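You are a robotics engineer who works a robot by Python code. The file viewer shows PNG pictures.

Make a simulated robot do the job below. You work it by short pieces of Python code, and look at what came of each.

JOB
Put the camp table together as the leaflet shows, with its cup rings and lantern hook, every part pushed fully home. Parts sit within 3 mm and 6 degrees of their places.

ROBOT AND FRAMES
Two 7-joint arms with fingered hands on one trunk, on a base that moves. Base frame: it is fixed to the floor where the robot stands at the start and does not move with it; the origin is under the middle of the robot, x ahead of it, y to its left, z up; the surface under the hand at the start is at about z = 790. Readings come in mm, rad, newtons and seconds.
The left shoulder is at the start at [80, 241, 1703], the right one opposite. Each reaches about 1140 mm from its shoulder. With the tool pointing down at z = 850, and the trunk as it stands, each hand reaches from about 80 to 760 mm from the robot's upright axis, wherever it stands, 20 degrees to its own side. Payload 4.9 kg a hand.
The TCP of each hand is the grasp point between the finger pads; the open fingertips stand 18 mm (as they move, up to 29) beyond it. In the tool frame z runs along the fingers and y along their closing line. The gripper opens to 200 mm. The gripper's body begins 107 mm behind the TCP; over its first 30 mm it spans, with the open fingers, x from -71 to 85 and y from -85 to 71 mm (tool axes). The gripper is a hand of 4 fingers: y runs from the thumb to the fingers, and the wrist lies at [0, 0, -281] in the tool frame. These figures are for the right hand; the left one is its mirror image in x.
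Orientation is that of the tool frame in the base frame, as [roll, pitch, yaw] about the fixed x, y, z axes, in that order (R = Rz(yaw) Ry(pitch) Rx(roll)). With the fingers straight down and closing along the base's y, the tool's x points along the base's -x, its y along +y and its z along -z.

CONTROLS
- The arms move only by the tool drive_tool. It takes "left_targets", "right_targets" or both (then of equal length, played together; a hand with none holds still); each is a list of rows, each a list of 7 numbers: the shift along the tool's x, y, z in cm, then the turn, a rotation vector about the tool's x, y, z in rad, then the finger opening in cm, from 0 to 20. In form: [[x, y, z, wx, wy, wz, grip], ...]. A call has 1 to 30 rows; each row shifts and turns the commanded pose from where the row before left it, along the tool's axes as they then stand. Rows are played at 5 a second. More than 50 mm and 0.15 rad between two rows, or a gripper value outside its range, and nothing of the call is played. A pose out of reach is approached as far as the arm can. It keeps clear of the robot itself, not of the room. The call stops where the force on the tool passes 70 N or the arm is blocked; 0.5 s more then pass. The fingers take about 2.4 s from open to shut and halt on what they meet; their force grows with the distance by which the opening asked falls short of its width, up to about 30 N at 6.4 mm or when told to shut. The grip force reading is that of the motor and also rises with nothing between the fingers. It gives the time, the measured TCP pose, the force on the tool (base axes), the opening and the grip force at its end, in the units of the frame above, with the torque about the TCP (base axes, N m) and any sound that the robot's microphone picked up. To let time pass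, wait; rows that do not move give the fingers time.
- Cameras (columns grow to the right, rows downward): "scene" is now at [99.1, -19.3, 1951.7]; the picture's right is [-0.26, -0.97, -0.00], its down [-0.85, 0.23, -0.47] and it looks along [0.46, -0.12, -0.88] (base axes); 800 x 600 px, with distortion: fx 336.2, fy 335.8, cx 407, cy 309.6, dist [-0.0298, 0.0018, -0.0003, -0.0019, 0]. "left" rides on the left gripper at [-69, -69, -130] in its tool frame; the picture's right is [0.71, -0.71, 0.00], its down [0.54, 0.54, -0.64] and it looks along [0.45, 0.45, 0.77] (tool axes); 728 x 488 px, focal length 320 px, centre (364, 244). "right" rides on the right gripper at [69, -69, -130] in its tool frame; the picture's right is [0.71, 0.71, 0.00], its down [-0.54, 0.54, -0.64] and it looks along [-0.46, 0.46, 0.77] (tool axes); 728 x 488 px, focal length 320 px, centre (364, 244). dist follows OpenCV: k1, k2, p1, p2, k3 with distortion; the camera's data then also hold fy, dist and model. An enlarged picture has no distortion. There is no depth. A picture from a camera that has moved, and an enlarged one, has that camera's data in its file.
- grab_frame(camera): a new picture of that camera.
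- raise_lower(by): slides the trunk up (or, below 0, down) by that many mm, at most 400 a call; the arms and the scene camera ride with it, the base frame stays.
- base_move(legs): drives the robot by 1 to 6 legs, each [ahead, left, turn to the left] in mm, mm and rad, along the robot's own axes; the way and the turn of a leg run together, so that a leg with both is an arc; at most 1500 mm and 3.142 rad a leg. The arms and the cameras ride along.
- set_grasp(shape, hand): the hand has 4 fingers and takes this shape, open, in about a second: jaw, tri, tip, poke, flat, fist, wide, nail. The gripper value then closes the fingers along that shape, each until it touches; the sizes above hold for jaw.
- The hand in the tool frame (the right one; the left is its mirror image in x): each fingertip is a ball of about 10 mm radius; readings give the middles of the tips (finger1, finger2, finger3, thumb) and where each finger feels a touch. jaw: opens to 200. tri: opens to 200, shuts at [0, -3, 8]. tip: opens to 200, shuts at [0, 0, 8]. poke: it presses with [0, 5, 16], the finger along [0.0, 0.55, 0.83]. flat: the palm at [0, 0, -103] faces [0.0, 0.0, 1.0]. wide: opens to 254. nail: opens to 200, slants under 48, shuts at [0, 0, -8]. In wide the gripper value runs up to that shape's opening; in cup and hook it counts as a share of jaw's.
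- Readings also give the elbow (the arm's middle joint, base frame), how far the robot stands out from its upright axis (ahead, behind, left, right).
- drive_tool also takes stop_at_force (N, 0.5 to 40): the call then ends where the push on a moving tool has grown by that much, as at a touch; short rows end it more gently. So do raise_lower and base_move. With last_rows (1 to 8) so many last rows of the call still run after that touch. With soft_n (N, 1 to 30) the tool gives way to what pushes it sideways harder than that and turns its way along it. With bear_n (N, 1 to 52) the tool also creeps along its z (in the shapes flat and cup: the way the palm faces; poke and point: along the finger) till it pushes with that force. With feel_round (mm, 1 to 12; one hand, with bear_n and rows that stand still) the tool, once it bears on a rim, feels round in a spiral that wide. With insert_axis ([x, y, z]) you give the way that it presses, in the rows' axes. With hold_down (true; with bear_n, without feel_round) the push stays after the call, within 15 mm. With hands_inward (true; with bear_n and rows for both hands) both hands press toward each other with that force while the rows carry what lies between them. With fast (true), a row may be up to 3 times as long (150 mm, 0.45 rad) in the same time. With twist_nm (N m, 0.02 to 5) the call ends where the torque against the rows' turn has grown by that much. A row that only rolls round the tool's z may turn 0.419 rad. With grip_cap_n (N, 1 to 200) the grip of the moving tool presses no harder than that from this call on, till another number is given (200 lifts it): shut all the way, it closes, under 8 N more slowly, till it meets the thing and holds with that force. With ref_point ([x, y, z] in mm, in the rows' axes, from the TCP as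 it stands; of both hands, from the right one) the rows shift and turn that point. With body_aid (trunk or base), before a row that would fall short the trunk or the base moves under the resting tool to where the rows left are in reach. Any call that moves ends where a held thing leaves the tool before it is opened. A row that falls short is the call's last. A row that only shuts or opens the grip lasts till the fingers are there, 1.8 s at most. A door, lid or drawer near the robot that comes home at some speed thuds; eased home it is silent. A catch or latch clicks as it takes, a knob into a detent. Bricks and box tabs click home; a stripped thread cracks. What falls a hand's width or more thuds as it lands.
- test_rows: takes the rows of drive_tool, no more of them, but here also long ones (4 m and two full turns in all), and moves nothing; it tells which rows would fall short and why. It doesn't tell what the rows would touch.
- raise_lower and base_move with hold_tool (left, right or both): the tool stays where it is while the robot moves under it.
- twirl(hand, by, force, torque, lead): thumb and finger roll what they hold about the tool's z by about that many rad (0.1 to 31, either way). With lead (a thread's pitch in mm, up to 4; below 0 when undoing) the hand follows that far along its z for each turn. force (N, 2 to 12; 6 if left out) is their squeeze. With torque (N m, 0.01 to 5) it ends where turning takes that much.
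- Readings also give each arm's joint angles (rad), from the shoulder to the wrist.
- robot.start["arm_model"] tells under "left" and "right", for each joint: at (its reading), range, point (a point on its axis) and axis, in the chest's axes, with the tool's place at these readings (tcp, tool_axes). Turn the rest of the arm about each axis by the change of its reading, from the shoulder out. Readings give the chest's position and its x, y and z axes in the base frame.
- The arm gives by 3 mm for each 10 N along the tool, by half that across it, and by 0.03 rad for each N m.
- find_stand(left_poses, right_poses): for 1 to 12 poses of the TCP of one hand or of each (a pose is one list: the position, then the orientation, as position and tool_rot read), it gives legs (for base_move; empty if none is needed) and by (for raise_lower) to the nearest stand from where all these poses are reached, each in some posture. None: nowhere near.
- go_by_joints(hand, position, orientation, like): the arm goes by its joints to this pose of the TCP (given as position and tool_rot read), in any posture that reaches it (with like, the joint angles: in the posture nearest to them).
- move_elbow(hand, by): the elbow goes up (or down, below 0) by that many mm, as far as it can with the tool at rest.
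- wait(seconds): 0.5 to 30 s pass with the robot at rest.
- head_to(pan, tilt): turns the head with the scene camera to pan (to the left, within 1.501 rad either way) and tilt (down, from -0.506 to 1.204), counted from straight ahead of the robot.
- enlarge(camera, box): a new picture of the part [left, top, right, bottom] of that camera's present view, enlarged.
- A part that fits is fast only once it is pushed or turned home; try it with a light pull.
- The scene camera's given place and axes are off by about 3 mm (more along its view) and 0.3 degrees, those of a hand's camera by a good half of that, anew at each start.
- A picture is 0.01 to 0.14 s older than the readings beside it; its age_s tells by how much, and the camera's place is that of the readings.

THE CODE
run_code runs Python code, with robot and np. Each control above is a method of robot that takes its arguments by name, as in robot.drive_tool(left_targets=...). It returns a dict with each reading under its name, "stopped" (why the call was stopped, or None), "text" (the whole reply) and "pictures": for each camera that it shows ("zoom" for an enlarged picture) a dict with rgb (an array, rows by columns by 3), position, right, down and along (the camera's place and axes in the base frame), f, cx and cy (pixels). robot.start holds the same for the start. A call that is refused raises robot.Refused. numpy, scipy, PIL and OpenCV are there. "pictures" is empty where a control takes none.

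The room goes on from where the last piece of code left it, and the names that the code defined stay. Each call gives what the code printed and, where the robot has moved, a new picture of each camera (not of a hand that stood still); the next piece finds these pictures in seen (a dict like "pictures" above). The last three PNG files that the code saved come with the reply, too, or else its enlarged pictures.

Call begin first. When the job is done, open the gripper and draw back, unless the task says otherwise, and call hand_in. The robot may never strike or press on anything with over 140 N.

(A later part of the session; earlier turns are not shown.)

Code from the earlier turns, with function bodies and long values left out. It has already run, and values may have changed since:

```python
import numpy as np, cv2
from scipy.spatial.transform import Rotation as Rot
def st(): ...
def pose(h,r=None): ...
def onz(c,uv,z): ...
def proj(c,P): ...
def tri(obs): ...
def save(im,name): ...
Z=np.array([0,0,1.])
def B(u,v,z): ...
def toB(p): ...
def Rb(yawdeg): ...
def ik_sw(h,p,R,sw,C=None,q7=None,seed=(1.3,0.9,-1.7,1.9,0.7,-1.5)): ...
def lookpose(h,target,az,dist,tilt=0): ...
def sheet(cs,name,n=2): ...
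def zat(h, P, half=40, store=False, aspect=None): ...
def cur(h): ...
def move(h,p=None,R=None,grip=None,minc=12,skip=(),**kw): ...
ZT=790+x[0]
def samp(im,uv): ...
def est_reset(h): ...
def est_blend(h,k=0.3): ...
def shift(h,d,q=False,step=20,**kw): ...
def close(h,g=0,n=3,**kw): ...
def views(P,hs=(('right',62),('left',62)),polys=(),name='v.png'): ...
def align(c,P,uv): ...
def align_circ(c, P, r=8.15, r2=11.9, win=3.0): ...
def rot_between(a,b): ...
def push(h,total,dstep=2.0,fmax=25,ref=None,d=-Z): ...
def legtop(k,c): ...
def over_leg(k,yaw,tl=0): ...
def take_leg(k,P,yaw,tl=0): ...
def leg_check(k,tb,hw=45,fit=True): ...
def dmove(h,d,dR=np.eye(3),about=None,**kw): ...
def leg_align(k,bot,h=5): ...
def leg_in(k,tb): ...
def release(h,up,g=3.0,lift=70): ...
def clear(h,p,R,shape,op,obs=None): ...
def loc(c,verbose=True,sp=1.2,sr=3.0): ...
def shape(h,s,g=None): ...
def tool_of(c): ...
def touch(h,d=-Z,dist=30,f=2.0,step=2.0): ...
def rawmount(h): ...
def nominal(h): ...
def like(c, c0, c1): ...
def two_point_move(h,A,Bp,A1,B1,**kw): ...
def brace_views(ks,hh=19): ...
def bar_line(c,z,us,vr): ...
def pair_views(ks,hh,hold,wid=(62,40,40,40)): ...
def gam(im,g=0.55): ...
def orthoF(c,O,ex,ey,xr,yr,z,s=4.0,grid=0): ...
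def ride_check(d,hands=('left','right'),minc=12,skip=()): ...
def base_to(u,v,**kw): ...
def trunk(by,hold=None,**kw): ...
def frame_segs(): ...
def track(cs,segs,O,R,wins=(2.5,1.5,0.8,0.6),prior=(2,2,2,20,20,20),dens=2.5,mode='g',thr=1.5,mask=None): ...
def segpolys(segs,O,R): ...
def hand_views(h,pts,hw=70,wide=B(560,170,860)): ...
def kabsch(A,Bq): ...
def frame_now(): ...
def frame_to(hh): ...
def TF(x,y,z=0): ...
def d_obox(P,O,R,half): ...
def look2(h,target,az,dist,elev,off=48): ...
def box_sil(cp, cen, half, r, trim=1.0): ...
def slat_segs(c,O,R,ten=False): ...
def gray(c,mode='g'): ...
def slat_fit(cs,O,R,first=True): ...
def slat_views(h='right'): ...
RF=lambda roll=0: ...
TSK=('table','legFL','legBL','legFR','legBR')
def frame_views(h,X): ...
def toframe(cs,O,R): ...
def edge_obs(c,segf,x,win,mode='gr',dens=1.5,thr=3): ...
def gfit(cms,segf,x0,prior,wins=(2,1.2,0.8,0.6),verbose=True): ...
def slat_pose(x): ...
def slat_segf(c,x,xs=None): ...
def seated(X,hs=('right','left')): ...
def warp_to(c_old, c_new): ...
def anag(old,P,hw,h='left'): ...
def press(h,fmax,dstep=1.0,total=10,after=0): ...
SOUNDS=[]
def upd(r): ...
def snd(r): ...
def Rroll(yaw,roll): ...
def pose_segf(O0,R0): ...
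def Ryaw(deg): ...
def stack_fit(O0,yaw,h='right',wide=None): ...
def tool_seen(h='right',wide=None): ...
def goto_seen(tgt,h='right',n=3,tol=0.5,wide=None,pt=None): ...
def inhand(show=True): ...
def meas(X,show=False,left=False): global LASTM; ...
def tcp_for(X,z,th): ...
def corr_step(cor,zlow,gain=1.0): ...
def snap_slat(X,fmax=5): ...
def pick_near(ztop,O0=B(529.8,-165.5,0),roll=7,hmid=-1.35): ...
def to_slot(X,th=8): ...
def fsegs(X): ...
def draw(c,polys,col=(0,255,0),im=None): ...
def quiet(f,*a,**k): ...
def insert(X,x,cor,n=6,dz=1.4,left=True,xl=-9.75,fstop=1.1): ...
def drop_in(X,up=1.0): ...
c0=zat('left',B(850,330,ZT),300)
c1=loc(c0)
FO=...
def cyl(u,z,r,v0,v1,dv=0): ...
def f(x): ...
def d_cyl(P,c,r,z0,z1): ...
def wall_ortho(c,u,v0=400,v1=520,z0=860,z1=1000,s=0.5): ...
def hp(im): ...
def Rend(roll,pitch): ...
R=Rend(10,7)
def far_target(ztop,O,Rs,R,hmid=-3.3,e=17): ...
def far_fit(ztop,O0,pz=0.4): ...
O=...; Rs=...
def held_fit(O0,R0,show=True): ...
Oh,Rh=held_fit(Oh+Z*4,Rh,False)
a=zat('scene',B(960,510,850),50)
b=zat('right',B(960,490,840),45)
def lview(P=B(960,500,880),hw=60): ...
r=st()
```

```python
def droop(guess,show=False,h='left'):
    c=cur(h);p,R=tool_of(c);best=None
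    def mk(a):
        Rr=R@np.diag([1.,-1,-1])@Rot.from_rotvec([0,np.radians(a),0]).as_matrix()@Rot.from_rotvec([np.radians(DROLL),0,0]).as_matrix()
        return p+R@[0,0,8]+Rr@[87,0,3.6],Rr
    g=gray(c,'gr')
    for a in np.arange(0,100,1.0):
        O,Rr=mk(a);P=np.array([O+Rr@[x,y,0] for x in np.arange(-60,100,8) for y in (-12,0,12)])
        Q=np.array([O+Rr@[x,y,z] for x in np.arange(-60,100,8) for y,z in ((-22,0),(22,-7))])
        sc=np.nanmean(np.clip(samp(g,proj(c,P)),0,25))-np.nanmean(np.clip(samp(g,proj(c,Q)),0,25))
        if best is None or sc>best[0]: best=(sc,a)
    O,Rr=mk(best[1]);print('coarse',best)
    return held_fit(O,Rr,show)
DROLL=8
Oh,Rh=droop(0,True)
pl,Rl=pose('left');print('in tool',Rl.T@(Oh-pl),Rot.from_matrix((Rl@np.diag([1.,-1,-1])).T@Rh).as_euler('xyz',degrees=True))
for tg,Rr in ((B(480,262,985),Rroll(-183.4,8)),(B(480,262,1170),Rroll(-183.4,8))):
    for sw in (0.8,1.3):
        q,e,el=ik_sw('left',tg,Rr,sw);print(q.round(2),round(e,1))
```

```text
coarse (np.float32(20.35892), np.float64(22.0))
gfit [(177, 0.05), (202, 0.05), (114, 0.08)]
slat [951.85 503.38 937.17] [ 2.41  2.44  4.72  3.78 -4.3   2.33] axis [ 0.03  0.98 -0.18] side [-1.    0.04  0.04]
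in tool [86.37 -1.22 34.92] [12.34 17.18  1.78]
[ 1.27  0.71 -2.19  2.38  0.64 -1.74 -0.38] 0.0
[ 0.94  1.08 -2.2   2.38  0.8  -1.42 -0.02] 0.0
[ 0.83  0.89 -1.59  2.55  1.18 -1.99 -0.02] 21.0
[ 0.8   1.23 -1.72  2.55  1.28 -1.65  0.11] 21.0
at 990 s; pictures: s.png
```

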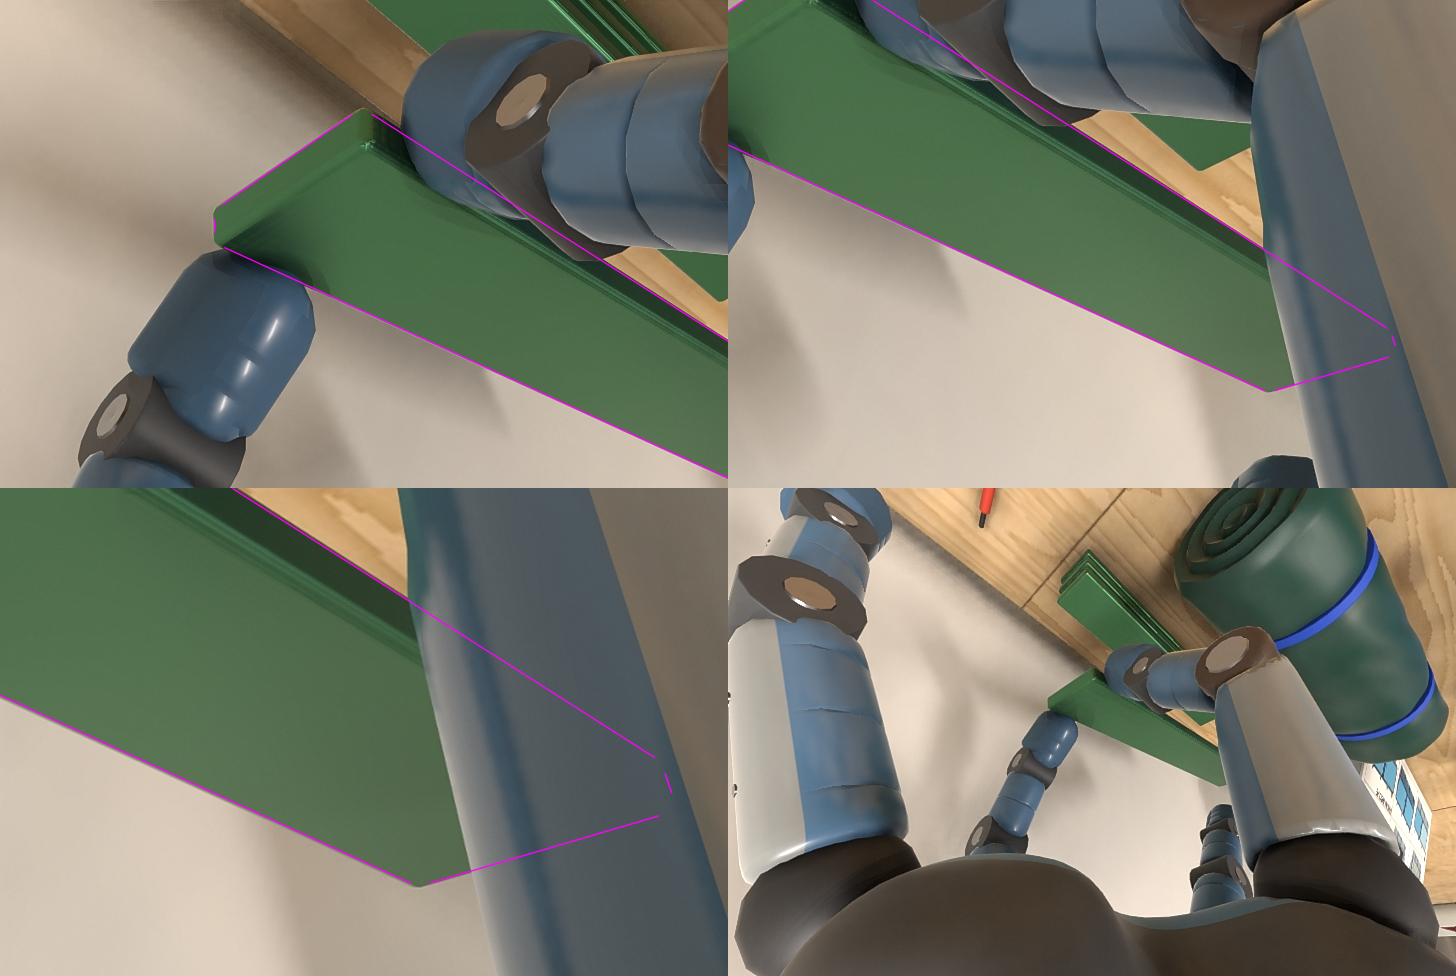

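```python
def Rz(d): return Rot.from_rotvec(Z*np.radians(d)).as_matrix()
def held_now(show=False):
    global HELD
    p,R=tool_of(cur('left'));O,Rr=held_fit(p+R@HELD[0],R@HELD[1],show);HELD=(R.T@(O-p),R.T@Rr);return O,Rr
HELD=(Rl.T@(Oh-pl),Rl.T@Rh)
move('right',B(600,-90,1150),None,skip=TSK,q=True)
est_reset('left')
move('left',B(900,380,1060),None,step=20,q=True)
move('left',B(780,250,1110),None,step=25,q=True);st()
Oh,Rh=held_now()
RL0=Rz(-91.6)@Rend(10,7)
move('left',B(700,235,1110),RL0,step=25,astep=0.09);st()
Oh,Rh=held_now(True)
```

```text
left B [ 789.1  261.9 1107.9] yaw -91.8 zdir [0.178, 0.12, -0.977] F [1.1 0.6 0.3] T [-0.02 -0.01  0.01] w 23.0 gf 10.1 q [0.57, 1.2, -1.61, 1.88, 0.99, -1.71, 1.25] STOP:stopped in row 8 (left hand): the held thing left the tool; the commanded pose is now the measured one
gfit [(76, 0.31), (72, 0.31), (38, 0.31)]
slat [ 795.19  351.1  1080.32] [ 0.87  0.69 -2.04 13.17  0.04  1.71] axis [ 0.    0.98 -0.17] side [-0.96  0.05  0.26]
left B [ 700.5  233.8 1108.2] yaw 176.2 zdir [0.113, -0.177, -0.978] F [-0.5 -0.7  0.3] T [-0.04 -0.03 -0.01] w 20.1 gf 0.1 q [0.73, 1.36, -1.79, 2.13, 1.18, -1.3, -0.19] 
gfit [(60, 0.37), (45, 0.35), (35, 0.21)]
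slat [ 789.69  224.82 1080.83] [-2.38 -1.34 -1.91 -1.27 -0.81  1.12] axis [ 0.99 -0.02 -0.15] side [0.06 0.97 0.25]
at 1000 s; pictures: scene, right, left, s.png
```

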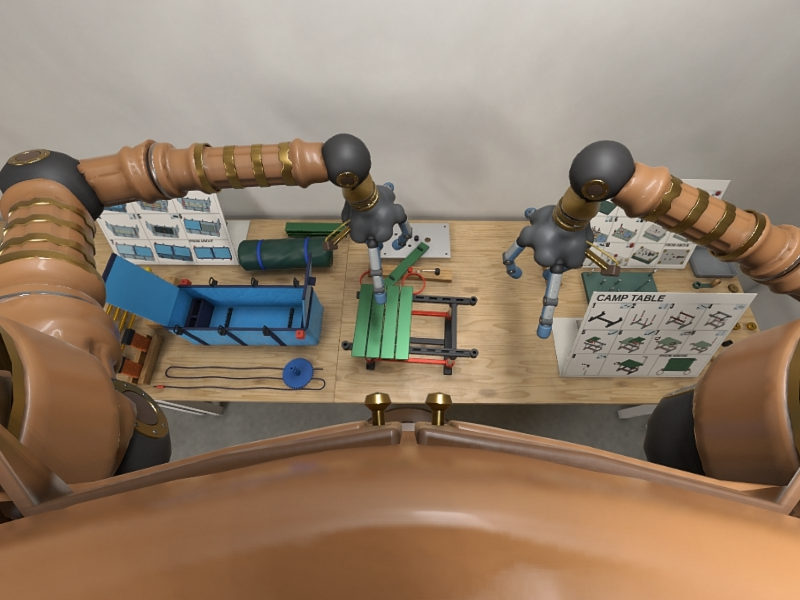

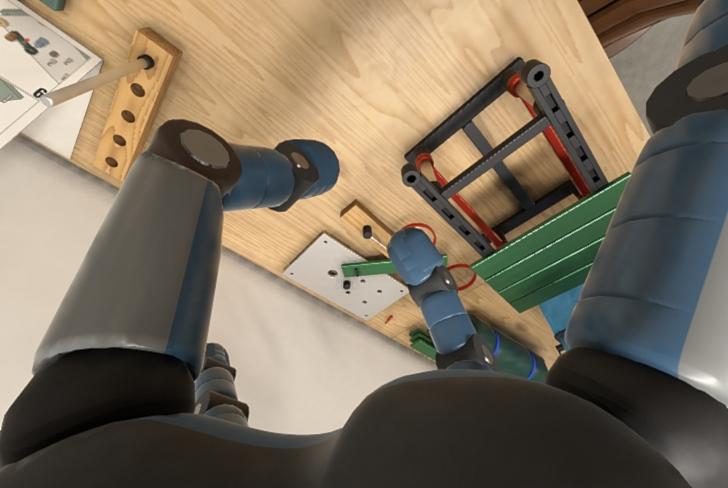

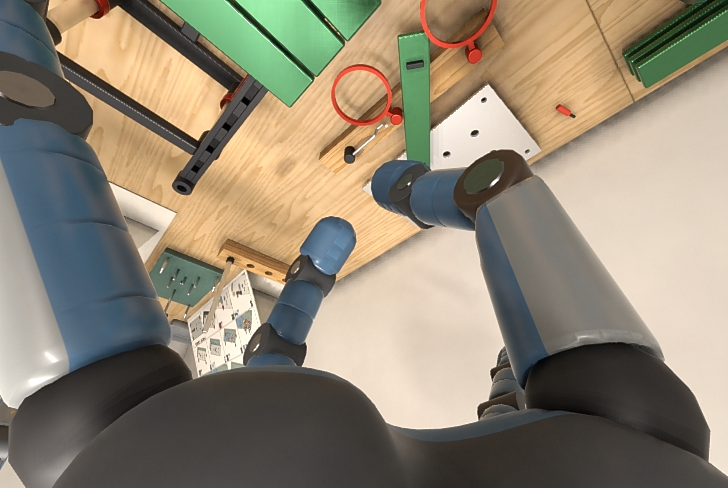

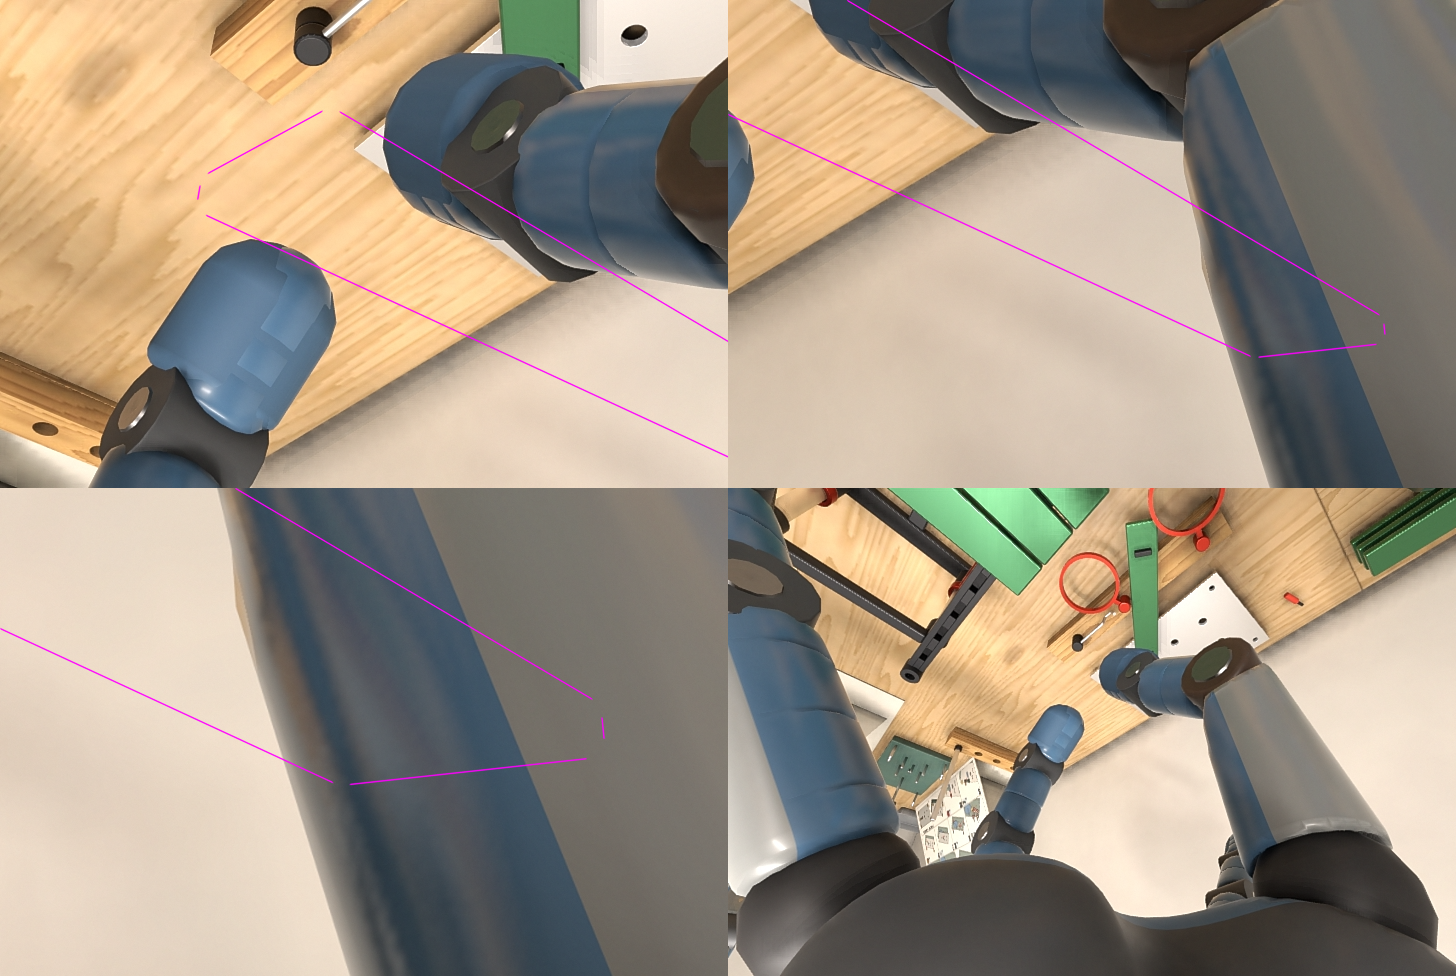

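```python
print(SOUNDS)
a=zat('scene',B(850,170,800),70);save(a['rgb'],'a.png')
close('left',6,2)
p,R=lookpose('left',B(850,170,805),-45,300,0)
print(toB(p));move('left',p,R,step=30);st()
c0=zat('left',B(800,170,ZT),260);c1=loc(c0);F1=[c1,like(zat('left',B(850,170,810),140),c0,c1)]
save(F1[1]['rgb'],'b.png');save(c1['rgb'],'c.png')
```

```text
[(867.4, 'heard: snap'), (904.2, 'heard: snap'), (944.7, 'heard: snap')]
left B [ 700.7  234.  1108.2] yaw 176.4 zdir [0.113, -0.178, -0.977] F [ 0.7 -0.   0.6] T [-0.01 -0.01  0.01] w 59.9 gf 0.1 q [0.73, 1.36, -1.79, 2.12, 1.18, -1.3, -0.18] 
   tips [[-145.7, -0.1, -13.2], [0.2, 39.0, 8.0], [146.1, 0.5, -13.0], [0.3, -40.1, 7.5]]
[829.35 190.65 946.89]
Traceback (most recent call last):
  File "code167", line 6, in <module>
    print(toB(p));move('left',p,R,step=30);st()
                  ~~~~^^^^^^^^^^^^^^^^^^^^
  File "code34", line 21, in move
    if bad: raise RuntimeError('too close: '+str(bad))
            ^^^^^^^^^^^^^^^^^^^^^^^^^^^^^^^^^^^^^^^^^^
RuntimeError: too close: {'table': 1.6}
at 1001 s; pictures: scene, left, a.png
```

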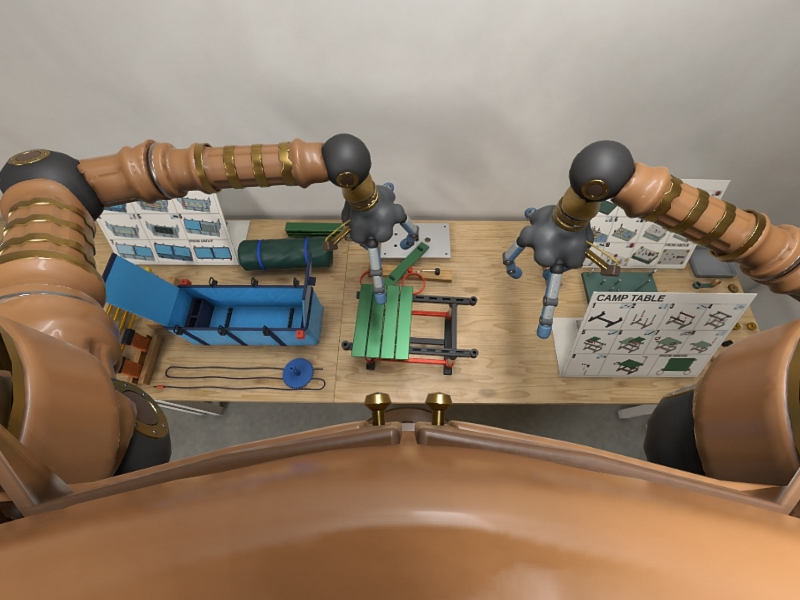

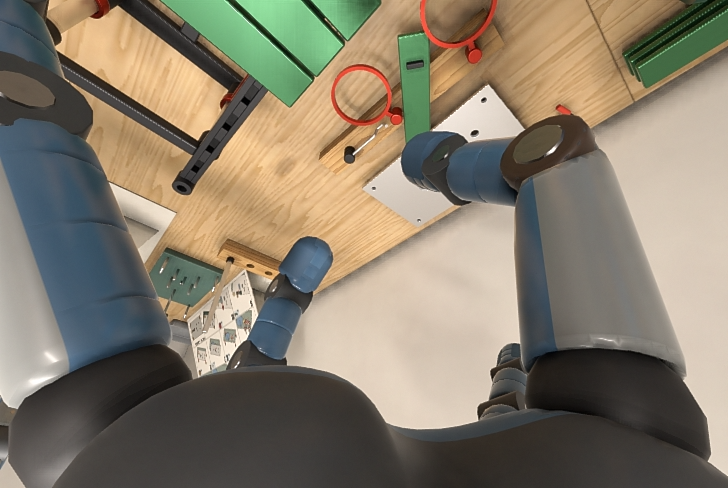

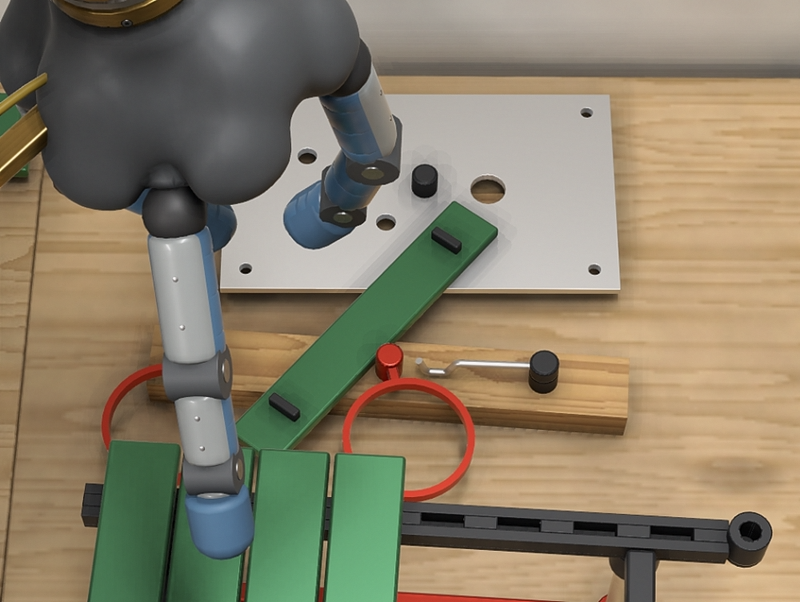

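```python
est_reset('left')
def wide_loc(h,P=B(780,150,ZT),hw=300):
    c0=zat(h,P,hw);return c0,loc(c0)
FV=[]
close('left',16,3)
for tg,yaw in ((B(830,200,1010),180),(B(800,120,1010),225)):
    move('left',tg,Rb(yaw),step=30);st()
    c0,c1=wide_loc('left');FV.append([c1]+[like(zat('left',P,hw),c0,c1) for P,hw in ((B(835,190,810),130),(B(800,240,815),70),(B(810,130,815),70))])
sheet([FV[0][1],FV[1][1],FV[0][0],FV[1][0]],'a.png')
```

```text
left B [ 700.7  234.  1108.2] yaw 176.4 zdir [0.113, -0.178, -0.977] F [-0.2  0.   0.4] T [-0.01 -0.    0.  ] w 158.8 gf 0.0 q [0.73, 1.36, -1.79, 2.12, 1.18, -1.3, -0.18] 
   tips [[-145.7, -0.1, -13.2], [0.3, 89.2, 7.5], [146.1, 0.5, -13.0], [0.3, -90.0, 8.2]]
left B [ 830.5  200.7 1011.5] yaw 179.9 zdir [-0.004, -0.001, -1.0] F [-1.  -0.2 -0.9] T [ 0.02 -0.03 -0.02] w 158.9 gf 0.1 q [0.39, 1.3, -1.79, 1.48, 1.31, -1.33, -0.42] 
loc n 1310 corr [-0.69 -0.73 -0.15  0.55  0.42  0.24] med 0.1
left B [ 799.9  120.4 1011.2] yaw -134.7 zdir [-0.003, 0.006, -1.0] F [0.8 0.5 0.6] T [ 0.04 -0.02  0.02] w 158.9 gf 0.1 q [0.26, 1.24, -1.72, 1.46, 1.25, -1.4, 0.47] 
loc n 492 corr [-1.05 -0.93 -1.55 -1.   -1.24 -0.67] med 0.13
at 1007 s; pictures: scene, left, a.png
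```

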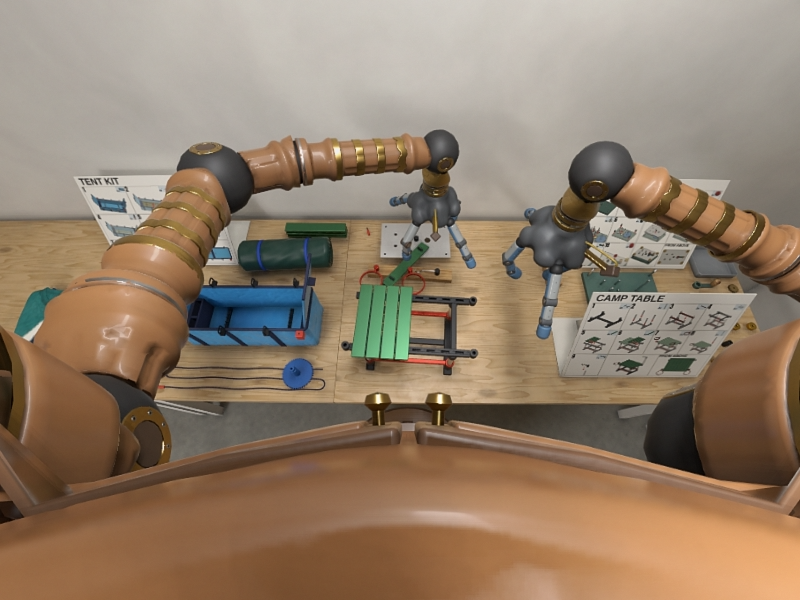

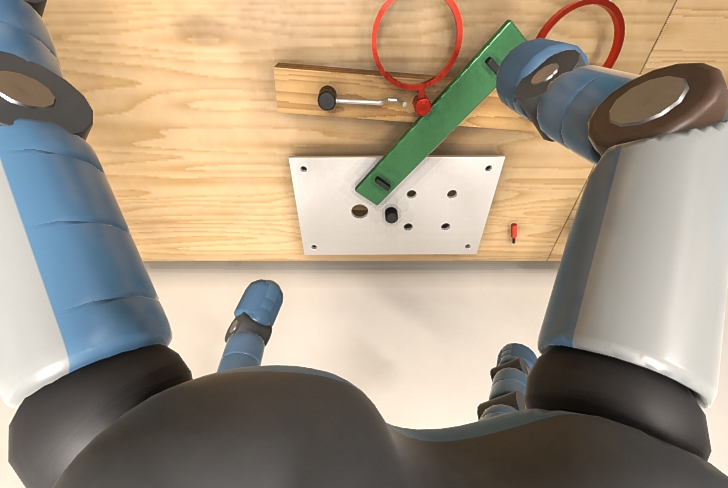

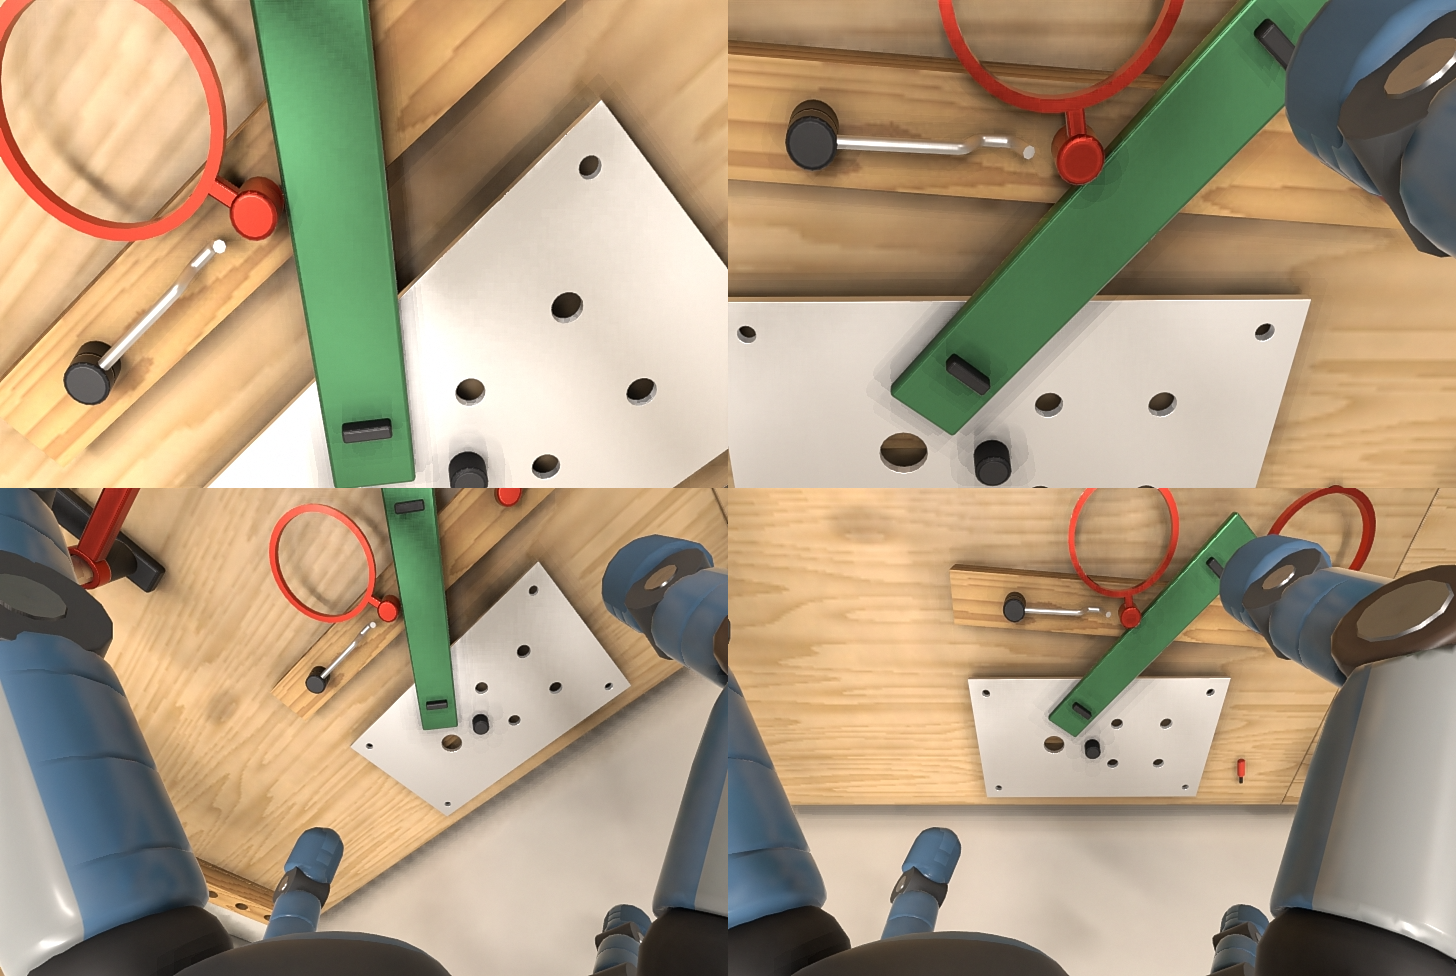

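```python
A_,B_=FV[0][1],FV[1][1]
for nm,a,b in (('pin head',(254,215),(353,161)),('cap',(87,382),(84,146)),('hook tip',(219,246),(301,152)),('c1',(333,486),(164,390)),('c2',(414,479),(224,434)),('plate corner',(601,100),(583,299)),('hole',(589,166),(537,331)),('peg',(467,474),(265,469))):
    P,e=tri([(A_,a),(B_,b)]);print(nm,toB(P).round(1),e)
A0,B0=FV[0][0],FV[1][0]
for nm,a,b in (('holder c1',(270,691-488),(951-728,570-488)),('holder c2',(303,718-488),(953-728,625-488)),('plate c2',(351,745-488),(968-728,678-488)),('near tenon',(409,505-488),(1215-728,565-488))):
    P,e=tri([(A0,a),(B0,b)]);print(nm,toB(P).round(1),e)
P1=tri([(A_,(333,486)),(B_,(164,390))])[0];P2=tri([(A_,(414,479)),(B_,(224,434))])[0]
Pn=onz(B0,(1236-728,514-488),P1[2]+8)
ax=P1-Pn;print(np.linalg.norm(ax));ax/=np.linalg.norm(ax);sd=np.cross(Z,ax);sd/=np.linalg.norm(sd);R0=np.stack([ax,sd,np.cross(ax,sd)],1)
O0=(P1+P2)/2-ax*104
pf,segf=pose_segf(O0,R0)
x=gfit([(c,'gr') for c in (A_,B_,A0,B0,FV[0][2],FV[1][2])],segf,np.zeros(6),(4,4,4,5,5,5),wins=(4,3,2,1.2,0.8,0.6));OF,RFa=pf(x)
print('fallen slat',toB(OF),'axis',toB(RFa[:,0]).round(3),'side',toB(RFa[:,1]).round(3),np.degrees(np.arctan2(*toB(RFa[:,0])[[1,0]])))
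for s in (-104,104):print(toB(OF+RFa[:,0]*s))
sheet([draw(c,[np.array(s) for s in segf(c,x)],(255,0,255)) for c in (A_,B_,FV[0][2],FV[1][2])],'a.png')
```

```text
pin head [797.  176.4 832.5] [0.02, 0.02]
cap [791.2  88.3 834.4] [0.37, 0.37]
hook tip [795.2 159.3 829.1] [0.13, 0.13]
c1 [891.8 112.1 817.7] [0.22, 0.22]
c2 [914.9 137.4 815. ] [0.09, 0.09]
plate corner [856.7 277.4 808.4] [0.2, 0.2]
hole [870.2 262.7 808.6] [0.09, 0.09]
peg [927.8 155.9 820.2] [1.42, 1.42]
holder c1 [767.3  40.9 814.3] [0.23, 0.23]
holder c2 [805.8  36.1 813.5] [2.01, 2.01]
plate c2 [858.3  38.  803.6] [0.11, 0.11]
near tenon [763.8 235.5 820.2] [0.57, 0.57]
204.83479970870476
gfit [(208, 0.11), (214, 0.12), (179, 0.27), (225, 0.24), (90, 0.17), (89, 0.2)]
fallen slat [823.17 189.4  821.02] axis [ 0.78 -0.62 -0.04] side [ 0.62  0.78 -0.07] -38.59034056300017
[741.94 254.23 824.89]
[904.4  124.58 817.14]
at 1007 s; pictures: a.png
```

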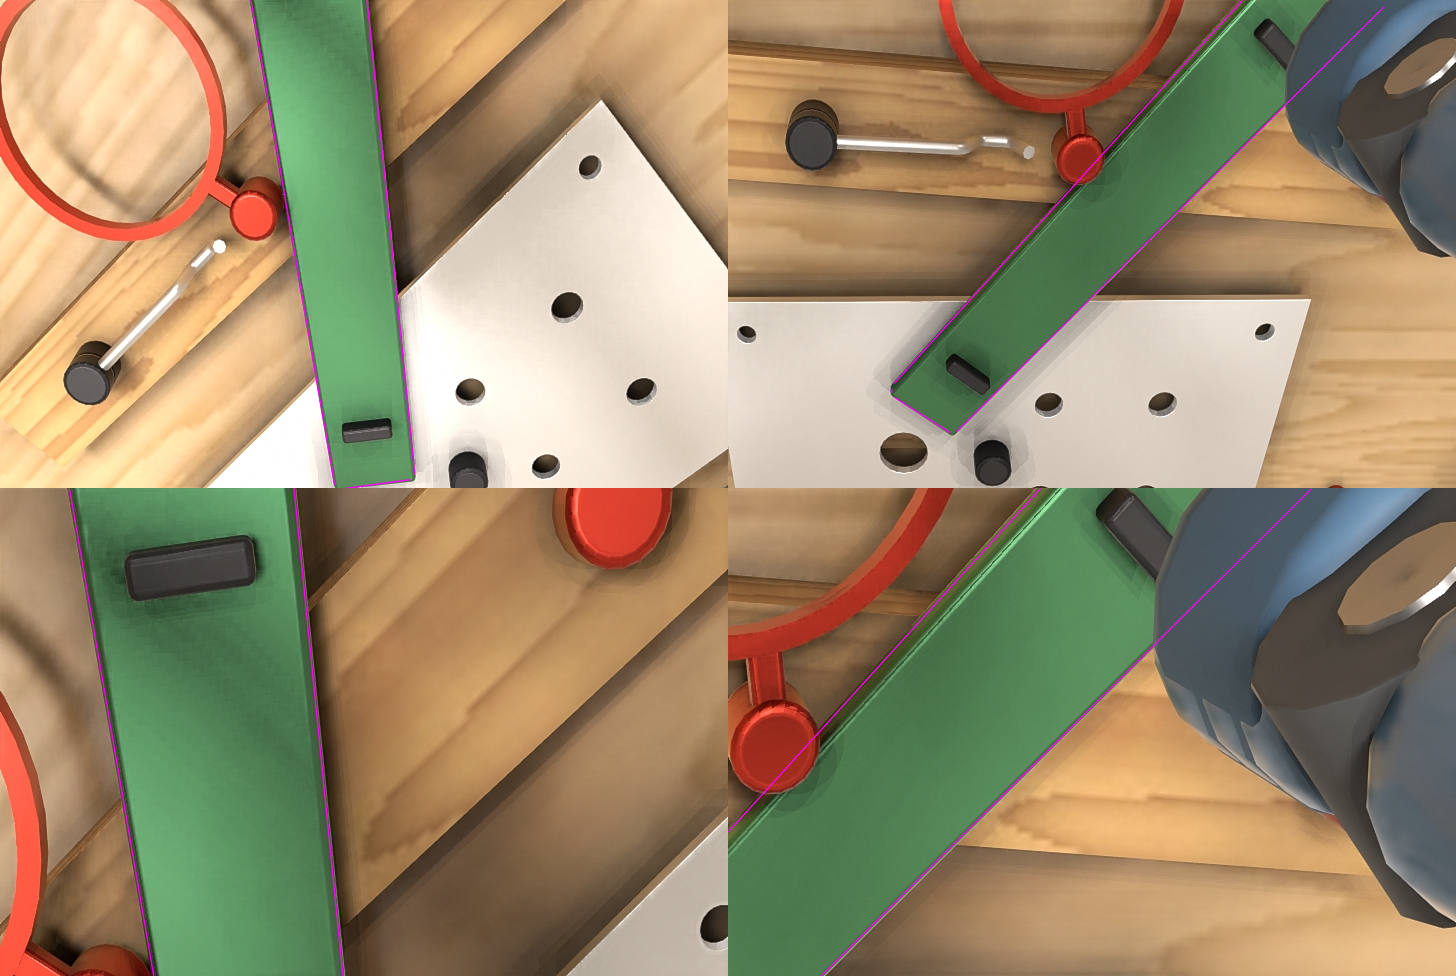

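```python
def gray(c,mode='g'):
    k='_'+mode
    if k not in c:
        im=c['rgb'].astype(np.float32)
        if mode=='gr':
            im=cv2.GaussianBlur(im,(0,0),1.0);g=200*(im[...,1]-im[...,0])/(im[...,1]+im[...,0]+12)
        elif mode=='rr':
            im=cv2.GaussianBlur(im,(0,0),0.7);g=200*(im[...,0]-im[...,1])/(im[...,1]+im[...,0]+12)
        else: g=im.mean(2) if mode=='g' else (im[...,0]-im[...,1]*1.3 if mode=='r' else im[...,1]-im[...,0])
        c[k]=cv2.GaussianBlur(g,(0,0),0.8)
    return c[k]
def tube_sil(cp,O,R,ro,ri,h,n=36,skip=None):
    # silhouettes of a flat ring: top at z=0, bottom at -h; returns one chord for each step and radius
    q=R.T@(cp-O);out=[]
    for r,sg in ((ro,1),(ri,-1)):
        for i in range(n):
            a0,a1=2*np.pi*i/n,2*np.pi*(i+0.6)/n;am=(a0+a1)/2;nn=np.array([np.cos(am),np.sin(am),0])
            out.append((r,a0,a1,(sg*nn@(q-r*nn)>0)==(q[2]>0)))
    return out
def ring_segf(c,x,xs=None):
    xs=x if xs is None else xs
    O=B(*x[:3]);R=Rot.from_rotvec(B(*np.radians([x[3],x[4],0]))).as_matrix()
    sil=tube_sil(c['p'],B(*xs[:3]),np.eye(3),1,1,1);out=[]
    q=c['p']-B(*xs[:3])
    for k,(r,sg) in enumerate(((x[5],1),(x[6],-1))):
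        for i in range(36):
            a0,a1=2*np.pi*i/36,2*np.pi*(i+0.5)/36;nn=np.array([np.cos(a0),np.sin(a0),0]);z=-x[7] if sg*nn@(q-xs[5]*nn)>0 else 0
            out.append(tuple(O+R@[r*np.cos(a),r*np.sin(a),z] for a in (a0,a1)))
    return out
RG=[]
for nm,uv in (('ring2',(1124-728,538-488)),('ring1',(1322-728,535-488))):
    P=toB(onz(B0,uv,824));cs=[A0,B0,A_,B_,FV[0][2],FV[1][2],FV[0][3],FV[1][3]]
    x=gfit([(c,'rr') for c in cs],ring_segf,np.r_[P,0,0,37,32,5],(6,6,6,3,3,3,3,2),wins=(4,3,2,1.2,0.8));print(nm,x);RG.append(x)
sheet([draw(c,[np.array(s) for x in RG for s in ring_segf(c,x)],(0,0,255)) for c in (A0,B0,A_,FV[1][3])],'a.png')
```

```text
gfit [(98, 0.19), (67, 0.22), (66, 0.08), (45, 0.15), (17, 0.08), (21, 0.17), (32, 0.21), (27, 0.13)]
ring2 [745.11 165.05 830.07   1.41  -1.96  37.35  33.39   6.02]
gfit [(24, 0.23), (3, 0.13), (6, 0.15)]
ring1 [748.31 303.14 823.93   1.62   0.65  34.41  34.07   4.8 ]
at 1007 s; pictures: a.png
```

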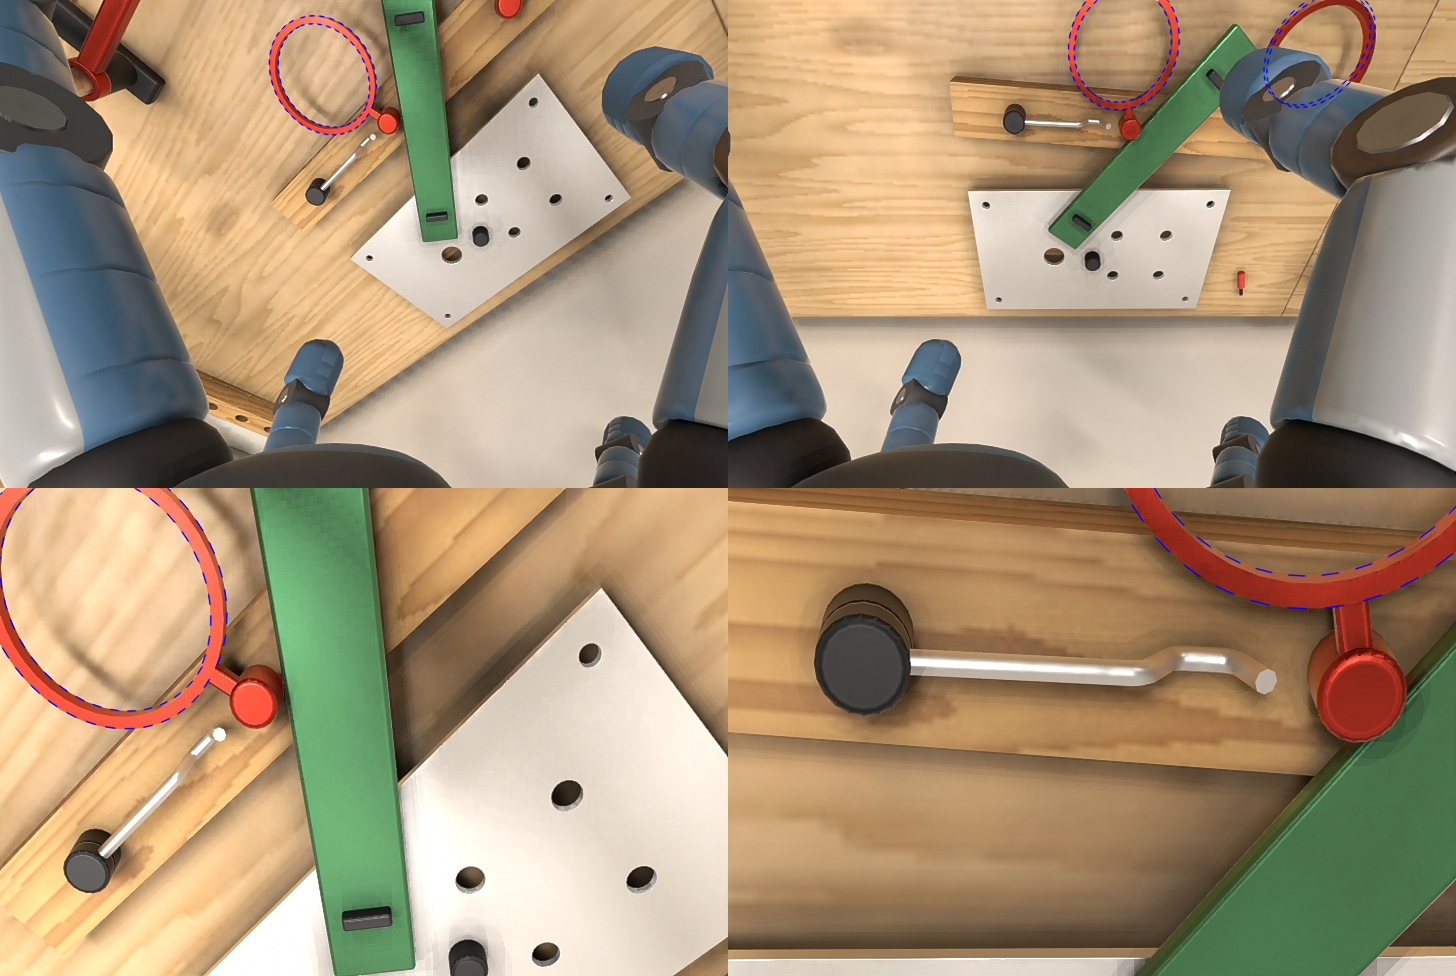

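```python
est_reset('left');close('left',0.3,3)
axh=RFa[:,0].copy();axh[2]=0;axh/=np.linalg.norm(axh);sdh=np.cross(Z,axh)
RP=Rb(180-38.6);print(toB(RP[:,0]))
move('left',OF+axh*52+Z*120,RP,step=30)
move('left',OF+axh*52+Z*42,RP,step=15);st()
def fallen_fit(O0,R0,show=True,extra=()):
    c0,c1=wide_loc('left',B(770,130,ZT),330)
    cs=[like(zat('left',O0+R0@[x,0,0],hw),c0,c1) for x,hw in ((-75,120),(0,110),(75,80))]
    pf,segf=pose_segf(O0,R0)
    x=gfit([(c,'gr') for c in cs+list(extra)],segf,np.zeros(6),(5,5,0.7,1.5,0.5,4),wins=(4,3,2,1.2,0.8,0.6));O,R=pf(x)
    print('slat',toB(O),x,'axis',toB(R[:,0]).round(3),'side',toB(R[:,1]).round(3))
    if show: sheet([draw(c,[np.array(s) for s in segf(c,x)],(255,0,255)) for c in cs]+[c1],'s.png')
    return O,R,tool_of(c1)
O,R,(pt,Rt)=fallen_fit(OF,RFa);print('tool',toB(pt),toB(pose('left')[0]))
```

```text
left B [ 799.9  120.7 1011.4] yaw -135.1 zdir [-0.005, 0.003, -1.0] F [ 0.1 -0.3 -0.7] T [0.01 0.01 0.02] w 0.0 gf 11.4 q [0.26, 1.24, -1.72, 1.46, 1.25, -1.39, 0.46] 
   tips [[-145.7, -0.1, -13.2], [-0.1, 8.1, 9.3], [146.1, 0.5, -13.0], [-0.2, -8.6, 8.5]]
[ 0.78 -0.62  0.  ]
left B [864.5 157.6 940.7] yaw 141.4 zdir [0.008, -0.0, -1.0] F [0.1 0.5 0.2] T [-0.01  0.03  0.01] w 0.0 gf 14.7 q [0.21, 1.23, -1.83, 1.18, 1.33, -1.21, -1.19] 
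left B [864.3 155.  861.4] yaw 141.4 zdir [0.005, -0.0, -1.0] F [-0.6  0.3 -0.7] T [-0.01 -0.    0.06] w 0.0 gf 14.7 q [0.13, 1.14, -1.85, 0.99, 1.33, -1.11, -1.27] 
loc n 306 corr [-2.28  1.03  0.17  2.02 -1.94  1.03] med 0.1
gfit [(57, 0.07), (132, 0.04), (85, 0.04)]
slat [822.22 188.14 819.44] [ 0.1  -1.47 -1.68  5.78 -0.01 -0.07] axis [ 0.78 -0.62 -0.04] side [0.62 0.78 0.03]
tool [863.44 155.12 862.12] [864.29 155.18 861.6 ]
at 1018 s; pictures: scene, left, s.png
```

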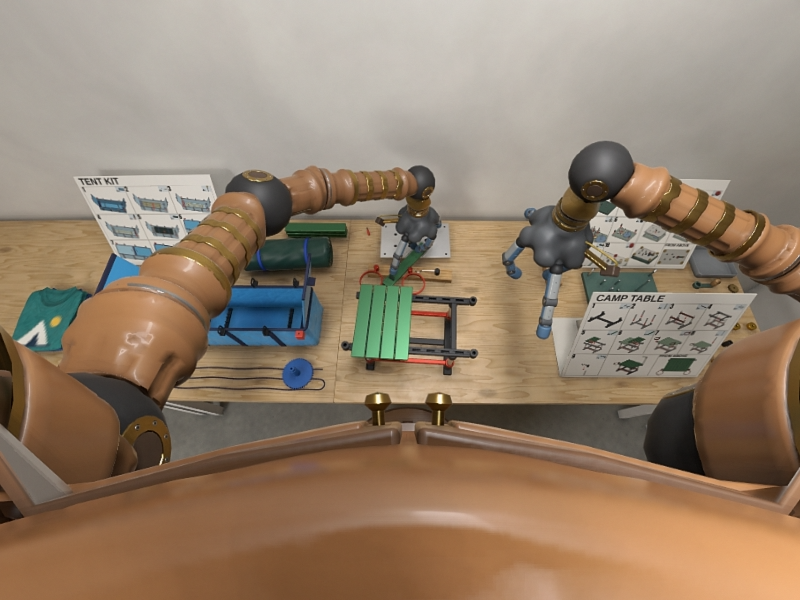

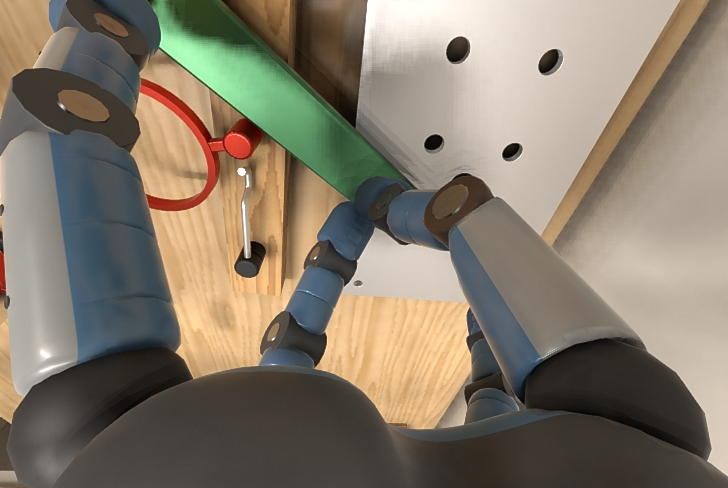

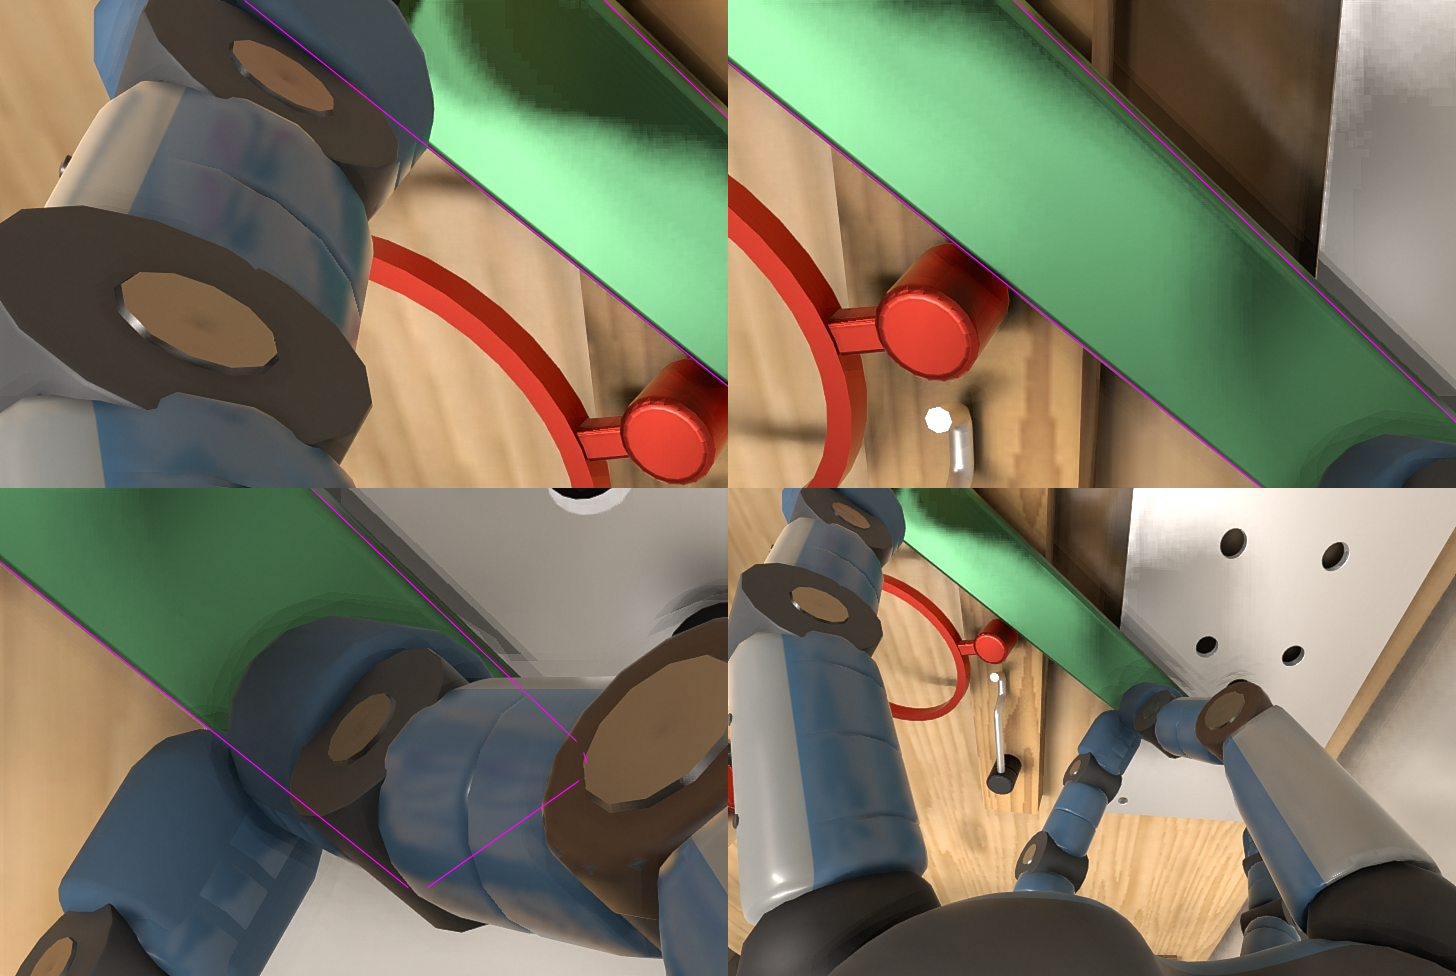

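```python
shift('left',(OF+O)/2+axh*52+Z*26-pt,step=8)
r=touch('left',dist=14,f=1.0,step=1.5);print(r.get('left_touch'))
shift('left',[0,0,2.2],step=3);r=st();print(r.get('left_touch'),toB(r['left_mean force']))
r=shift('left',axh*30+Z*(-0.5),step=3,stop_at_force=2.5);r=st();print(r.get('left_touch'),toB(r['left_mean force']))
save(zat('scene',B(850,170,800),60)['rgb'],'a.png')
```

```text
left B [864.  157.8 846.8] yaw 141.4 zdir [0.006, 0.001, -1.0] F [-0.3 -0.9  0. ] T [ 0.01 -0.03 -0.01] w 0.0 gf 15.4 q [0.11, 1.12, -1.85, 0.95, 1.32, -1.09, -1.29] 
left B [864.2 157.5 840. ] yaw 141.4 zdir [0.006, 0.001, -1.0] F [ 0.2 -0.6  0.5] T [0.01 0.   0.02] w 0.0 gf 14.7 q [0.1, 1.11, -1.84, 0.92, 1.32, -1.09, -1.3] STOP:stopped in row 7 (left hand): the force on the tool changed by as much as was asked; the commanded pose now lies on the row's line, as far along as the tool got
None
left B [863.8 156.4 841.3] yaw 141.4 zdir [0.008, -0.0, -1.0] F [-0.6  0.7 -0.4] T [-0.03  0.01 -0.03] w 0.0 gf 14.7 q [0.11, 1.11, -1.84, 0.94, 1.32, -1.09, -1.3] 
None [-0.06 -0.21 -0.29]
left B [888.5 137.8 840.4] yaw 141.4 zdir [0.006, 0.001, -1.0] F [-0.1  0.7  0. ] T [0.   0.02 0.  ] w 0.0 gf 15.1 q [-0.0, 1.1, -1.78, 0.75, 1.36, -1.09, -1.4] 
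None [-0.21  0.09 -0.11]
at 1025 s; pictures: scene, left, a.png
```

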